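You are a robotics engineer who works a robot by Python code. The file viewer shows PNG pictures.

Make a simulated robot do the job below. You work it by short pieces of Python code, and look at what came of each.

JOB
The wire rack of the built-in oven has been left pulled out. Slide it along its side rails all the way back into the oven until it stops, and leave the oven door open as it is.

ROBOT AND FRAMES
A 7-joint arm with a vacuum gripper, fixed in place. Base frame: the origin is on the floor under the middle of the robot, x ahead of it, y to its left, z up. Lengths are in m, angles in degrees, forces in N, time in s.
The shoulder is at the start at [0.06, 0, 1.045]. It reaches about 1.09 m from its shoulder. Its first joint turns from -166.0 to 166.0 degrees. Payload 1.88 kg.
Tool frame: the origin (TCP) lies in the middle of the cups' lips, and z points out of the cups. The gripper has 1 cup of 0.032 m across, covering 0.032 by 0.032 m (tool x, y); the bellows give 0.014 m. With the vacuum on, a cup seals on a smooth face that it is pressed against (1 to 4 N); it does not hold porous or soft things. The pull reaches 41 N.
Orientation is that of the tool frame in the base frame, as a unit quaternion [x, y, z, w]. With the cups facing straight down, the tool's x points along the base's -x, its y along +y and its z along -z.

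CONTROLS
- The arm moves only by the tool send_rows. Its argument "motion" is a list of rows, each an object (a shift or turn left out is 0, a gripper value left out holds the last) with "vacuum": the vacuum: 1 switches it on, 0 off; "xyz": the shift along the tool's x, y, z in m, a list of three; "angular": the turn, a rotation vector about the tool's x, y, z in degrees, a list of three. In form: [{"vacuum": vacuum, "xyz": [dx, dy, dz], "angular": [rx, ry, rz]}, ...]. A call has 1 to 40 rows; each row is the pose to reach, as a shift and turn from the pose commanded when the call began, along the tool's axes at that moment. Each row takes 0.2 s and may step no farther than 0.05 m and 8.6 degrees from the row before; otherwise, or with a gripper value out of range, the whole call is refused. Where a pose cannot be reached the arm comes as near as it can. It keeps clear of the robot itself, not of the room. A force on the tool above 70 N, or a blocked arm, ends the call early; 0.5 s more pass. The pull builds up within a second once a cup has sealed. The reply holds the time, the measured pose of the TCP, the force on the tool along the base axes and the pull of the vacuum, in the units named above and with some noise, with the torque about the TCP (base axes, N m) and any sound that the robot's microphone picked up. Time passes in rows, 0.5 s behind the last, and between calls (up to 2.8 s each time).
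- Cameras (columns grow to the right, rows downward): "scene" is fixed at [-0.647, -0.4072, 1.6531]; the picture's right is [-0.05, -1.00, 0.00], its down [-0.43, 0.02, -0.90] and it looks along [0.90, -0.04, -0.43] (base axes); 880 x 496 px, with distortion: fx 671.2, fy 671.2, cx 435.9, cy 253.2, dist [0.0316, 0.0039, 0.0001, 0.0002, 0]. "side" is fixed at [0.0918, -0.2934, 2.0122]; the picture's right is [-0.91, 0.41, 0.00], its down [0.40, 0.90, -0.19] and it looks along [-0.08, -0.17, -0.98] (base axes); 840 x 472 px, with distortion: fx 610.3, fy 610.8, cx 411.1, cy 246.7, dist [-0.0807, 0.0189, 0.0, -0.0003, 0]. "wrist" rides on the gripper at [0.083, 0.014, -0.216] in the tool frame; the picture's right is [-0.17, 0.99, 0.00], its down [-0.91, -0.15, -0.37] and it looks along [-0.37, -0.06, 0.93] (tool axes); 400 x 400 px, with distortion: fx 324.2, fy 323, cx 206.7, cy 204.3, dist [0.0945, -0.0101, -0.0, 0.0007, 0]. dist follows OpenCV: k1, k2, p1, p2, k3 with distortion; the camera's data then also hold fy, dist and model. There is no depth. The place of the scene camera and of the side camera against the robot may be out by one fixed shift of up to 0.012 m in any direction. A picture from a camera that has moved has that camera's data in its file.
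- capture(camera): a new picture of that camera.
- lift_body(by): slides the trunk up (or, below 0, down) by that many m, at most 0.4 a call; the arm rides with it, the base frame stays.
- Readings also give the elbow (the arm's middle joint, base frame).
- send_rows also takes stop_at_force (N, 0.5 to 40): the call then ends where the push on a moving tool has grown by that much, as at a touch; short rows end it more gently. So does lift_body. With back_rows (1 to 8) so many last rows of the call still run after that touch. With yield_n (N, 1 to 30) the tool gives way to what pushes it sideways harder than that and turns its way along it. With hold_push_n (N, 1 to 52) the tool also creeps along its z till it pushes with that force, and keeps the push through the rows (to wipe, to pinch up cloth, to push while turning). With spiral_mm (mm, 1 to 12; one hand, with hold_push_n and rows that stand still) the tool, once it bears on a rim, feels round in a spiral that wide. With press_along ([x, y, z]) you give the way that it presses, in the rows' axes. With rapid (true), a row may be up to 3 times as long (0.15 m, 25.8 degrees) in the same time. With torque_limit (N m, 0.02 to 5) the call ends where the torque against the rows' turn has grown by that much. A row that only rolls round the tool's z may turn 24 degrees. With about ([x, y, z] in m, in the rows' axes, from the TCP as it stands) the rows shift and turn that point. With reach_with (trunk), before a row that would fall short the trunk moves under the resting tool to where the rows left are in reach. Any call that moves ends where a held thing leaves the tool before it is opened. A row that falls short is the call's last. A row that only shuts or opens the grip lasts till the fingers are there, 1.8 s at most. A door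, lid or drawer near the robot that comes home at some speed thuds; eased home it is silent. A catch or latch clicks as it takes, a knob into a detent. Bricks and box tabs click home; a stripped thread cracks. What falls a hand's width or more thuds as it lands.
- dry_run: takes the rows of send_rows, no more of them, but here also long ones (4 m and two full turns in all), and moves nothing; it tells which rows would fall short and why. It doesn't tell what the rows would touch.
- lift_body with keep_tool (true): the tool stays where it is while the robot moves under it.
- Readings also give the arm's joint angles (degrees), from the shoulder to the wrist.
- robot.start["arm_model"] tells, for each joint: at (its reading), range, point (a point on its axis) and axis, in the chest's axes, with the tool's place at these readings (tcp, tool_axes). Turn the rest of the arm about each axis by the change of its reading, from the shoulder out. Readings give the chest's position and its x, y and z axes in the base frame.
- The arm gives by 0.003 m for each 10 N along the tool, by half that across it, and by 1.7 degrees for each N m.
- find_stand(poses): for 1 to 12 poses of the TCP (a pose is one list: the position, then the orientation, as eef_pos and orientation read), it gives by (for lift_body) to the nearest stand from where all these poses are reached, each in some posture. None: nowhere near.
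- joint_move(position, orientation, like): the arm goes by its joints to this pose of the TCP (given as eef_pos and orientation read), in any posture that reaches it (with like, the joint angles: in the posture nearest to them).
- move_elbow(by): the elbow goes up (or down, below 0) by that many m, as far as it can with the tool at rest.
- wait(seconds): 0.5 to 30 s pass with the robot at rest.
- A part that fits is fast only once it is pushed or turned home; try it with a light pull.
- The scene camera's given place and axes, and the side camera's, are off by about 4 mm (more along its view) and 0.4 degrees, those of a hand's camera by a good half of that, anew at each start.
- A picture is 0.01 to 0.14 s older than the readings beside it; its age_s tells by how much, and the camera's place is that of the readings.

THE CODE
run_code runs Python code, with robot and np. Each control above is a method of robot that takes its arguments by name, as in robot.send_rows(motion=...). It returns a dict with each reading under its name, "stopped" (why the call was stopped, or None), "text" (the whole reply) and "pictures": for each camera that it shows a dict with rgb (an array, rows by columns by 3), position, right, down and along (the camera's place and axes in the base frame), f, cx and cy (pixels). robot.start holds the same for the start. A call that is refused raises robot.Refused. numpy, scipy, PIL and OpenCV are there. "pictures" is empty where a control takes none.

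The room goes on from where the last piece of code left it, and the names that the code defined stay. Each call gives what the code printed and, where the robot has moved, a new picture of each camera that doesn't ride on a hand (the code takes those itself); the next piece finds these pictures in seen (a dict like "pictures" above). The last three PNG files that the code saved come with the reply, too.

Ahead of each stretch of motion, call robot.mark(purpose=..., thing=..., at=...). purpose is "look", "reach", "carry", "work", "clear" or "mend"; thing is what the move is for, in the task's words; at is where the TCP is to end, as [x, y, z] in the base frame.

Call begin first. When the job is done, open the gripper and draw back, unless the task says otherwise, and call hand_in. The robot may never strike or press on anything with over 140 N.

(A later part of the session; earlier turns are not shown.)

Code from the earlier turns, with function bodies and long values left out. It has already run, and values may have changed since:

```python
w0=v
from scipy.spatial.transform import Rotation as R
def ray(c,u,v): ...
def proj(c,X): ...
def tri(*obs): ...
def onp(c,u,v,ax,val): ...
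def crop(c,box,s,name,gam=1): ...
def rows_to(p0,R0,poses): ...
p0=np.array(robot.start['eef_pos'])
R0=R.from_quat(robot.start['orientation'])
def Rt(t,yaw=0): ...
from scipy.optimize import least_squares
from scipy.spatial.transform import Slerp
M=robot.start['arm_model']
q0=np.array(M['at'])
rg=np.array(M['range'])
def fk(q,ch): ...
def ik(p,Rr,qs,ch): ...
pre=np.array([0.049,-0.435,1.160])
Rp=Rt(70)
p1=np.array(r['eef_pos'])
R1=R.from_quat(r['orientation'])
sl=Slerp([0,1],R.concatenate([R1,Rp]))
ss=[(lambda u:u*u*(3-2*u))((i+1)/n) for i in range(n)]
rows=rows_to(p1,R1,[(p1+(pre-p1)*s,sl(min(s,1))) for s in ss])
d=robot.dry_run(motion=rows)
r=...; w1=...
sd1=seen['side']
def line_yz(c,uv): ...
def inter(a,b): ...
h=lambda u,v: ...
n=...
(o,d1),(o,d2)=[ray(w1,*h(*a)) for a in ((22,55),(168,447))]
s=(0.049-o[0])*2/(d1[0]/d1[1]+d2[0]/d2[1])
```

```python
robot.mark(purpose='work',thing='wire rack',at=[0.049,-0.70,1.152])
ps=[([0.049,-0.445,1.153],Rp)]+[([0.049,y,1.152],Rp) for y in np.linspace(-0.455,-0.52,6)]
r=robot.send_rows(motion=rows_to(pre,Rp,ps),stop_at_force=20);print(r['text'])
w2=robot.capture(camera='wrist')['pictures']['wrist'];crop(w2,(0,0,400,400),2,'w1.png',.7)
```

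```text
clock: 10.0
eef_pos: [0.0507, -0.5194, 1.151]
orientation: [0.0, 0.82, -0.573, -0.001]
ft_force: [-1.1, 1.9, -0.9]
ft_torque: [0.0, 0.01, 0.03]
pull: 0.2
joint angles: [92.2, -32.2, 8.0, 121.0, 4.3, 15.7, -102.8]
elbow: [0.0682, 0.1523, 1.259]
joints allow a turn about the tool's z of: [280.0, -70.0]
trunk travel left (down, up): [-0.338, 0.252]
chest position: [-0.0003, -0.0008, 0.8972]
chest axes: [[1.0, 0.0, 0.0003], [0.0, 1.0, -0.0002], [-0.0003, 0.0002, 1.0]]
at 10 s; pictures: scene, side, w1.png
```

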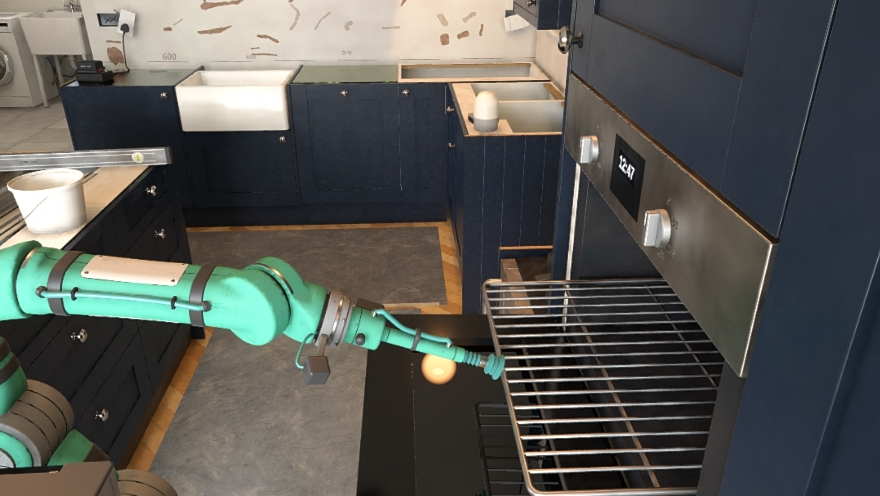

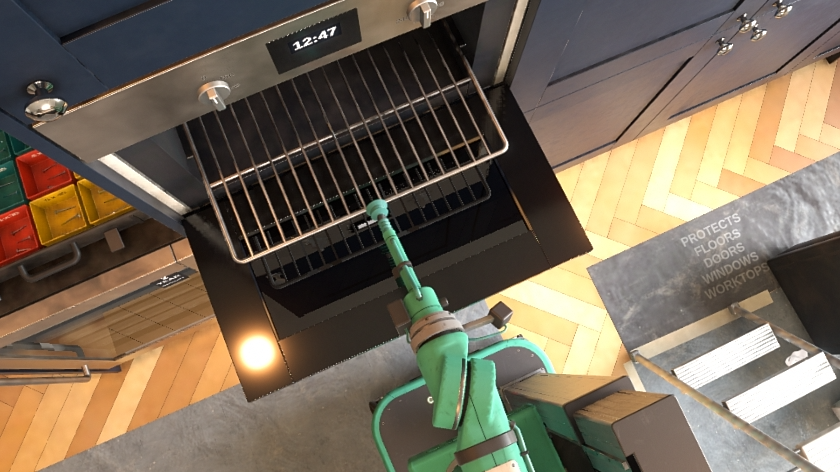

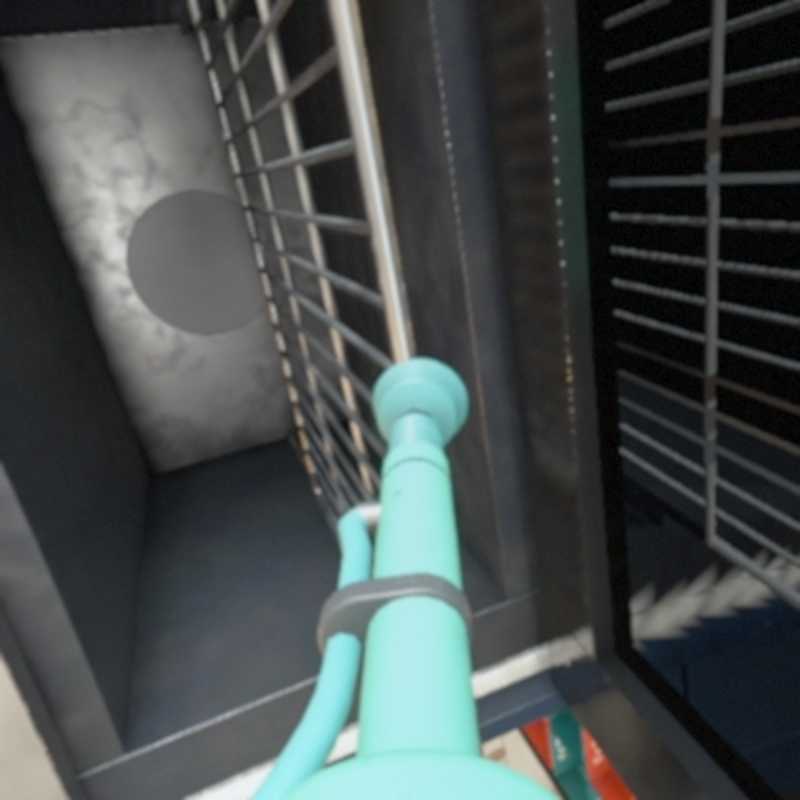

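```python
cur=np.array([0.049,-0.52,1.152])
ps=[([0.0485,y,1.153],Rp) for y in np.linspace(-0.53,-0.73,21)]
rows=rows_to(cur,Rp,ps);d=robot.dry_run(motion=rows);print(d['text'])
if 'every row' in d['text']:
    r=robot.send_rows(motion=rows,stop_at_force=10);print(r['text'])
    w3=robot.capture(camera='wrist')['pictures']['wrist'];crop(w3,(0,0,400,400),3,'w1.png',.6)
```

```text
every row is in reach
clock: 19.0
eef_pos: [0.0495, -0.7201, 1.1502]
orientation: [0.0, 0.82, -0.573, -0.001]
ft_force: [1.1, 5.3, -1.3]
ft_torque: [-0.03, 0.02, -0.02]
pull: 0.1
joint angles: [91.2, -3.4, 9.7, 94.4, 3.2, 11.0, -99.1]
elbow: [0.0587, -0.0491, 1.2872]
joints allow a turn about the tool's z of: [280.0, -70.0]
trunk travel left (down, up): [-0.339, 0.251]
chest position: [-0.0002, -0.0008, 0.8972]
chest axes: [[1.0, 0.0, 0.0001], [0.0, 1.0, -0.0002], [-0.0001, 0.0002, 1.0]]
heard: thud
stopped in row 21: the force on the tool changed by as much as was asked; the commanded pose now lies on the row's line, as far along as the tool got
at 19 s; pictures: scene, side, w1.png
```

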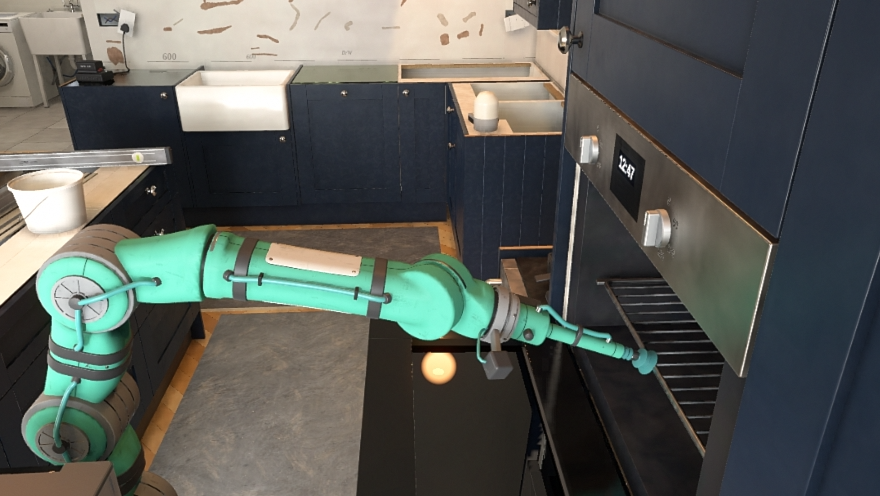

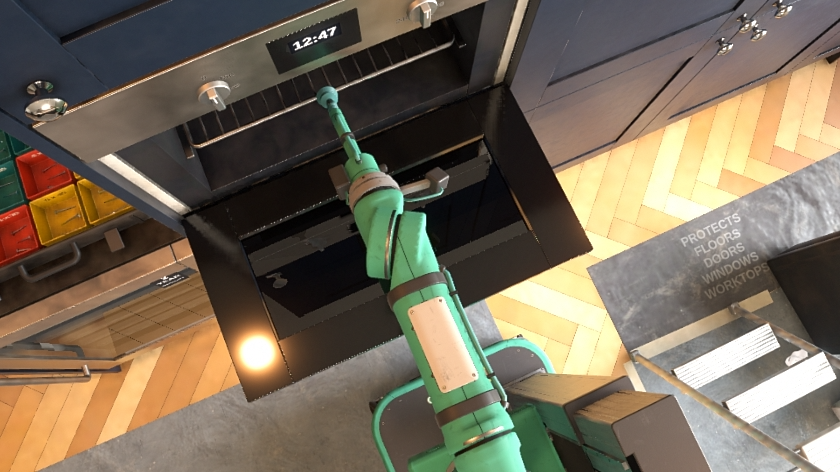

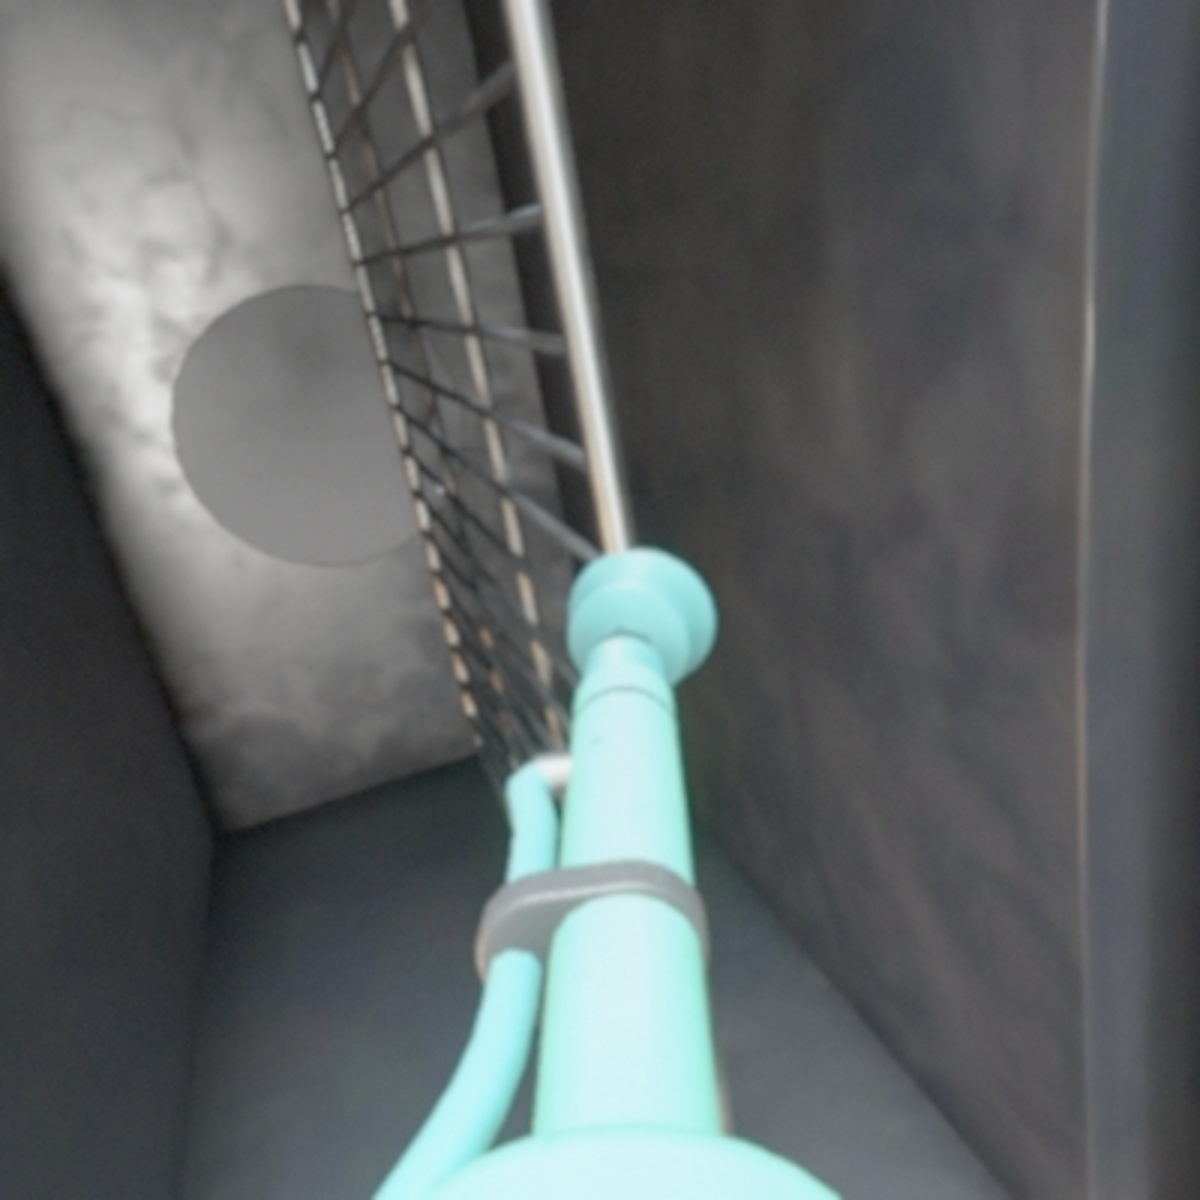

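```python
t3=lambda u,v:(u/3-.5,v/3-.5)
print('back top corner',tri((w1,*t3(238,674)),(w3,*t3(217,835))))
print('fan top edge',tri((w1,*t3(207,392)),(w3,*t3(172,425))))
def ang(c,a,b):
    d1=ray(c,*t3(*a))[1];d2=ray(c,*t3(*b))[1];return abs(d1[0]/d1[1]-d2[0]/d2[1])
a1=ang(w1,(297,285),(338,481));a3=ang(w3,(298,285),(350,566))
D3=(w1['position'][1]-w3['position'][1])*a1/(a3-a1);print('fan y',w3['position'][1]-D3)
s=seen['side']
print('front bar',onp(s,208,143,2,1.162),onp(s,440,47,2,1.162))
crop(s,(160,0,520,200),4,'b.png',.6);crop(seen['scene'],(550,240,760,480),4,'a.png',.6)
```

```text
back top corner (array([ 0.2884, -1.1287,  1.3241]), [0.001, 0.001])
fan top edge (array([ 0.0551, -1.3135,  1.2862]), [0.0045, 0.0045])
fan y -1.1080843435787182
front bar [ 0.2356 -0.7098  1.162 ] [-0.1429 -0.7094  1.162 ]
at 19 s; pictures: b.png, a.png
```

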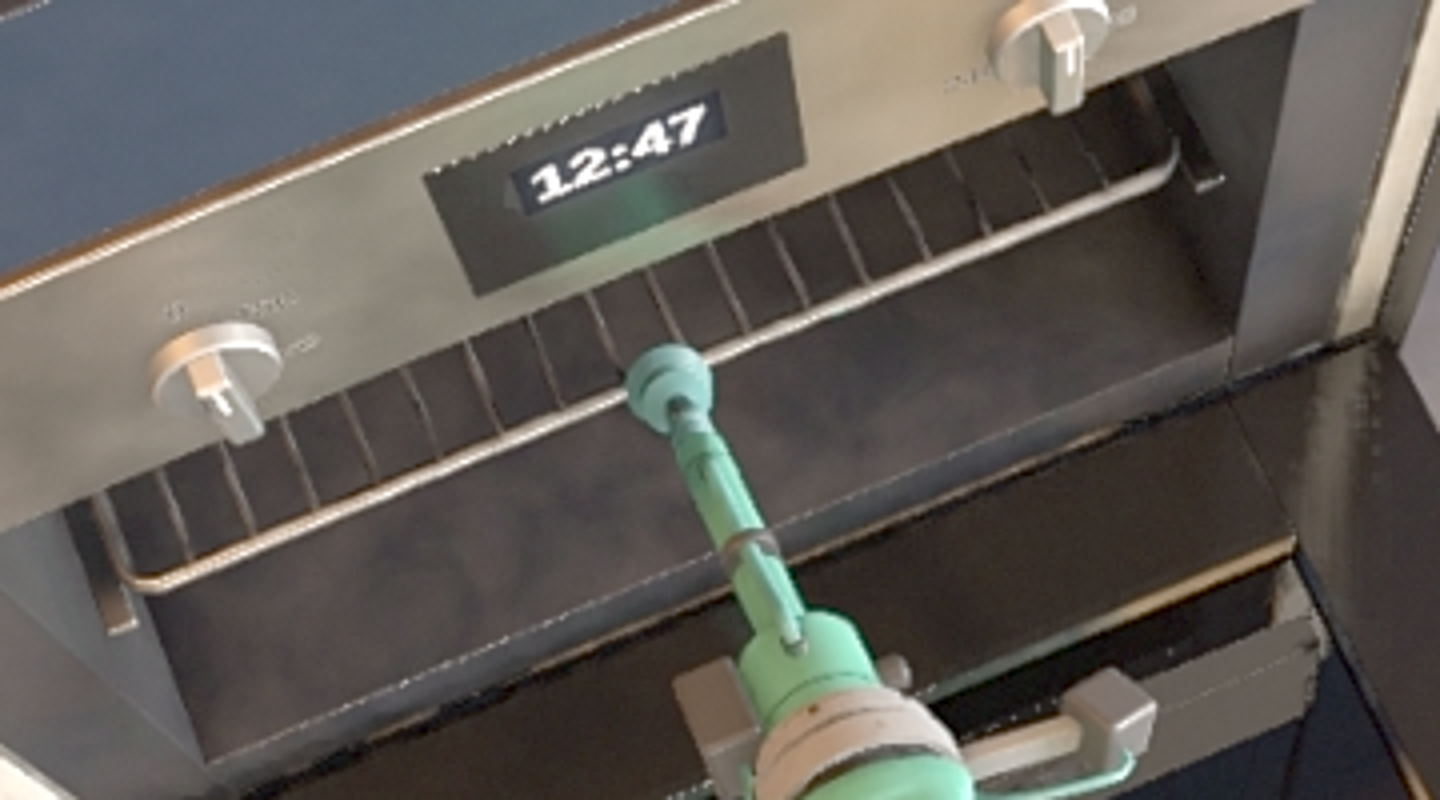

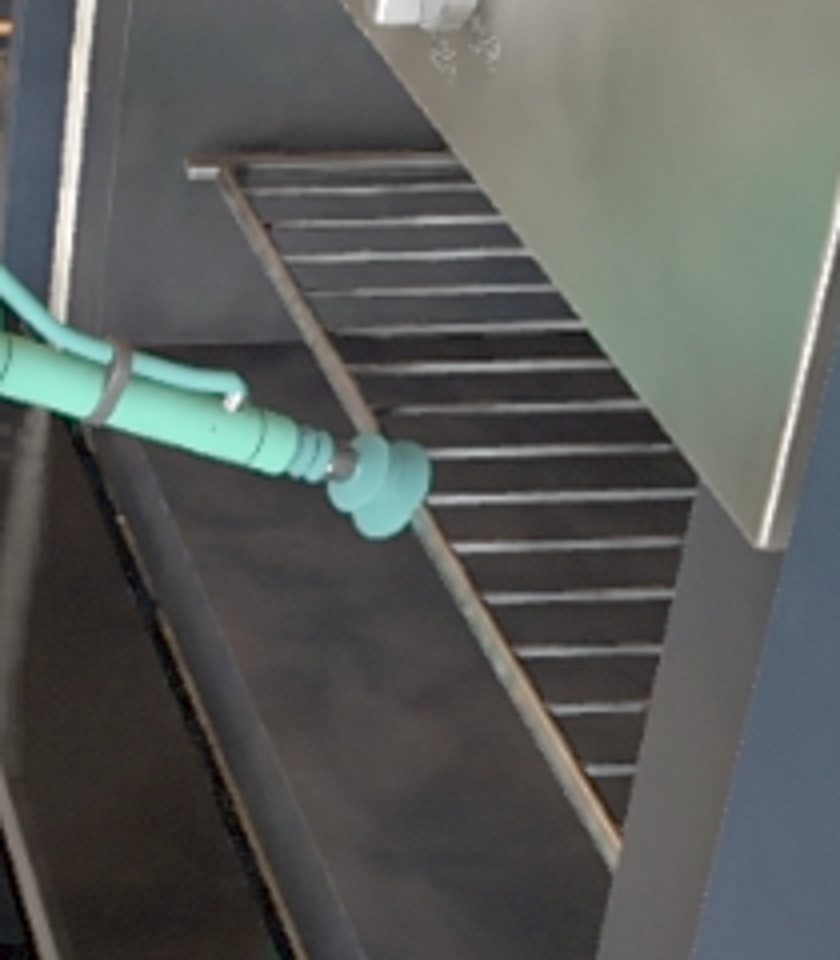

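```python
end=np.array([0.049,-0.50,1.23])
robot.mark(purpose='clear',thing='wire rack',at=[float(a) for a in end])
cur=np.array([0.0485,-0.720,1.153]);n=10
ps=[(cur+(end-cur)*(lambda u:u*u*(3-2*u))((i+1)/n),Rp) for i in range(n)]
rows=rows_to(cur,Rp,ps)
for x in rows:x['vacuum']=0
d=robot.dry_run(motion=rows);print(d['text'])
if 'every row' in d['text']:
    r=robot.send_rows(motion=rows);print(r['text'])
    s=robot.capture(camera='side')['pictures']['side'];crop(s,(160,0,520,200),4,'b.png',.6)
```

```text
every row is in reach
clock: 21.2
eef_pos: [0.0503, -0.5009, 1.2287]
orientation: [0.0, 0.82, -0.572, -0.002]
ft_force: [0.7, 0.2, -0.2]
ft_torque: [-0.01, -0.01, -0.05]
pull: 0.1
joint angles: [92.3, -32.4, 4.6, 112.5, -2.7, 29.5, -102.7]
elbow: [0.0678, 0.1628, 1.2572]
joints allow a turn about the tool's z of: [270.0, -70.0]
trunk travel left (down, up): [-0.339, 0.251]
chest position: [-0.0003, -0.0007, 0.8972]
chest axes: [[1.0, 0.0, 0.0002], [0.0, 1.0, -0.0003], [-0.0002, 0.0003, 1.0]]
at 21 s; pictures: scene, side, b.png
```

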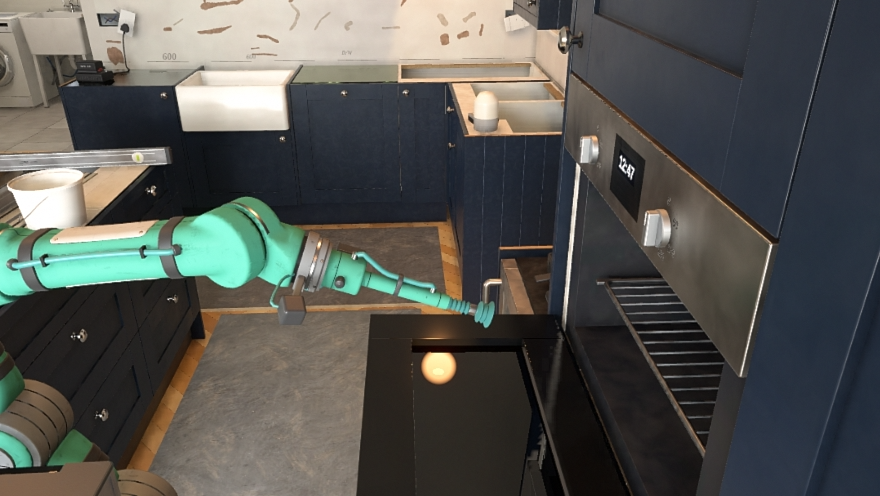

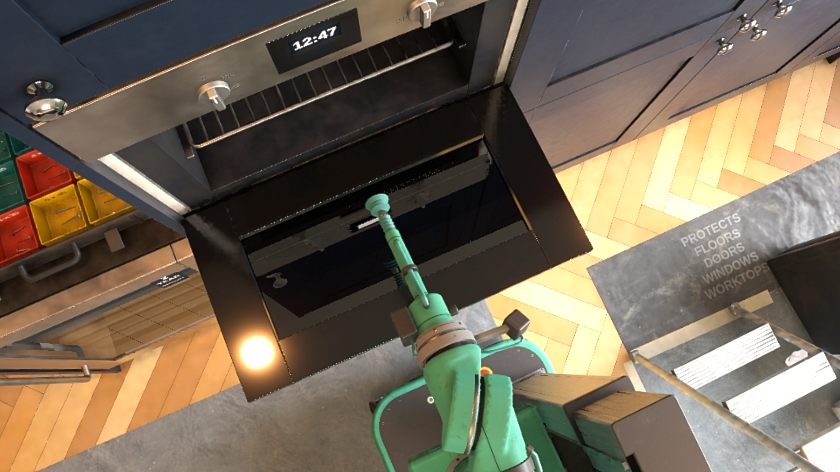

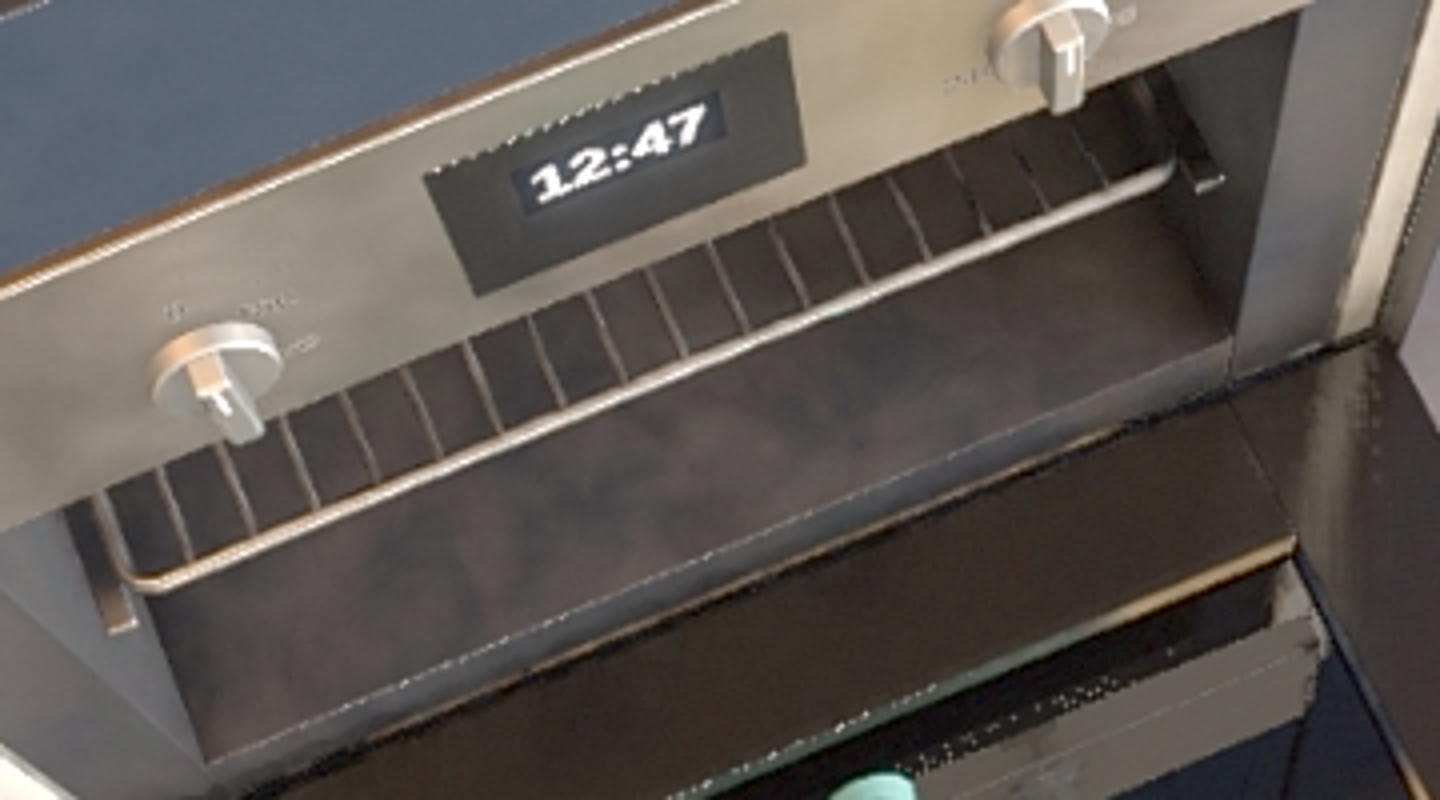

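Request:
hand_in()

```text
Handed in.
```

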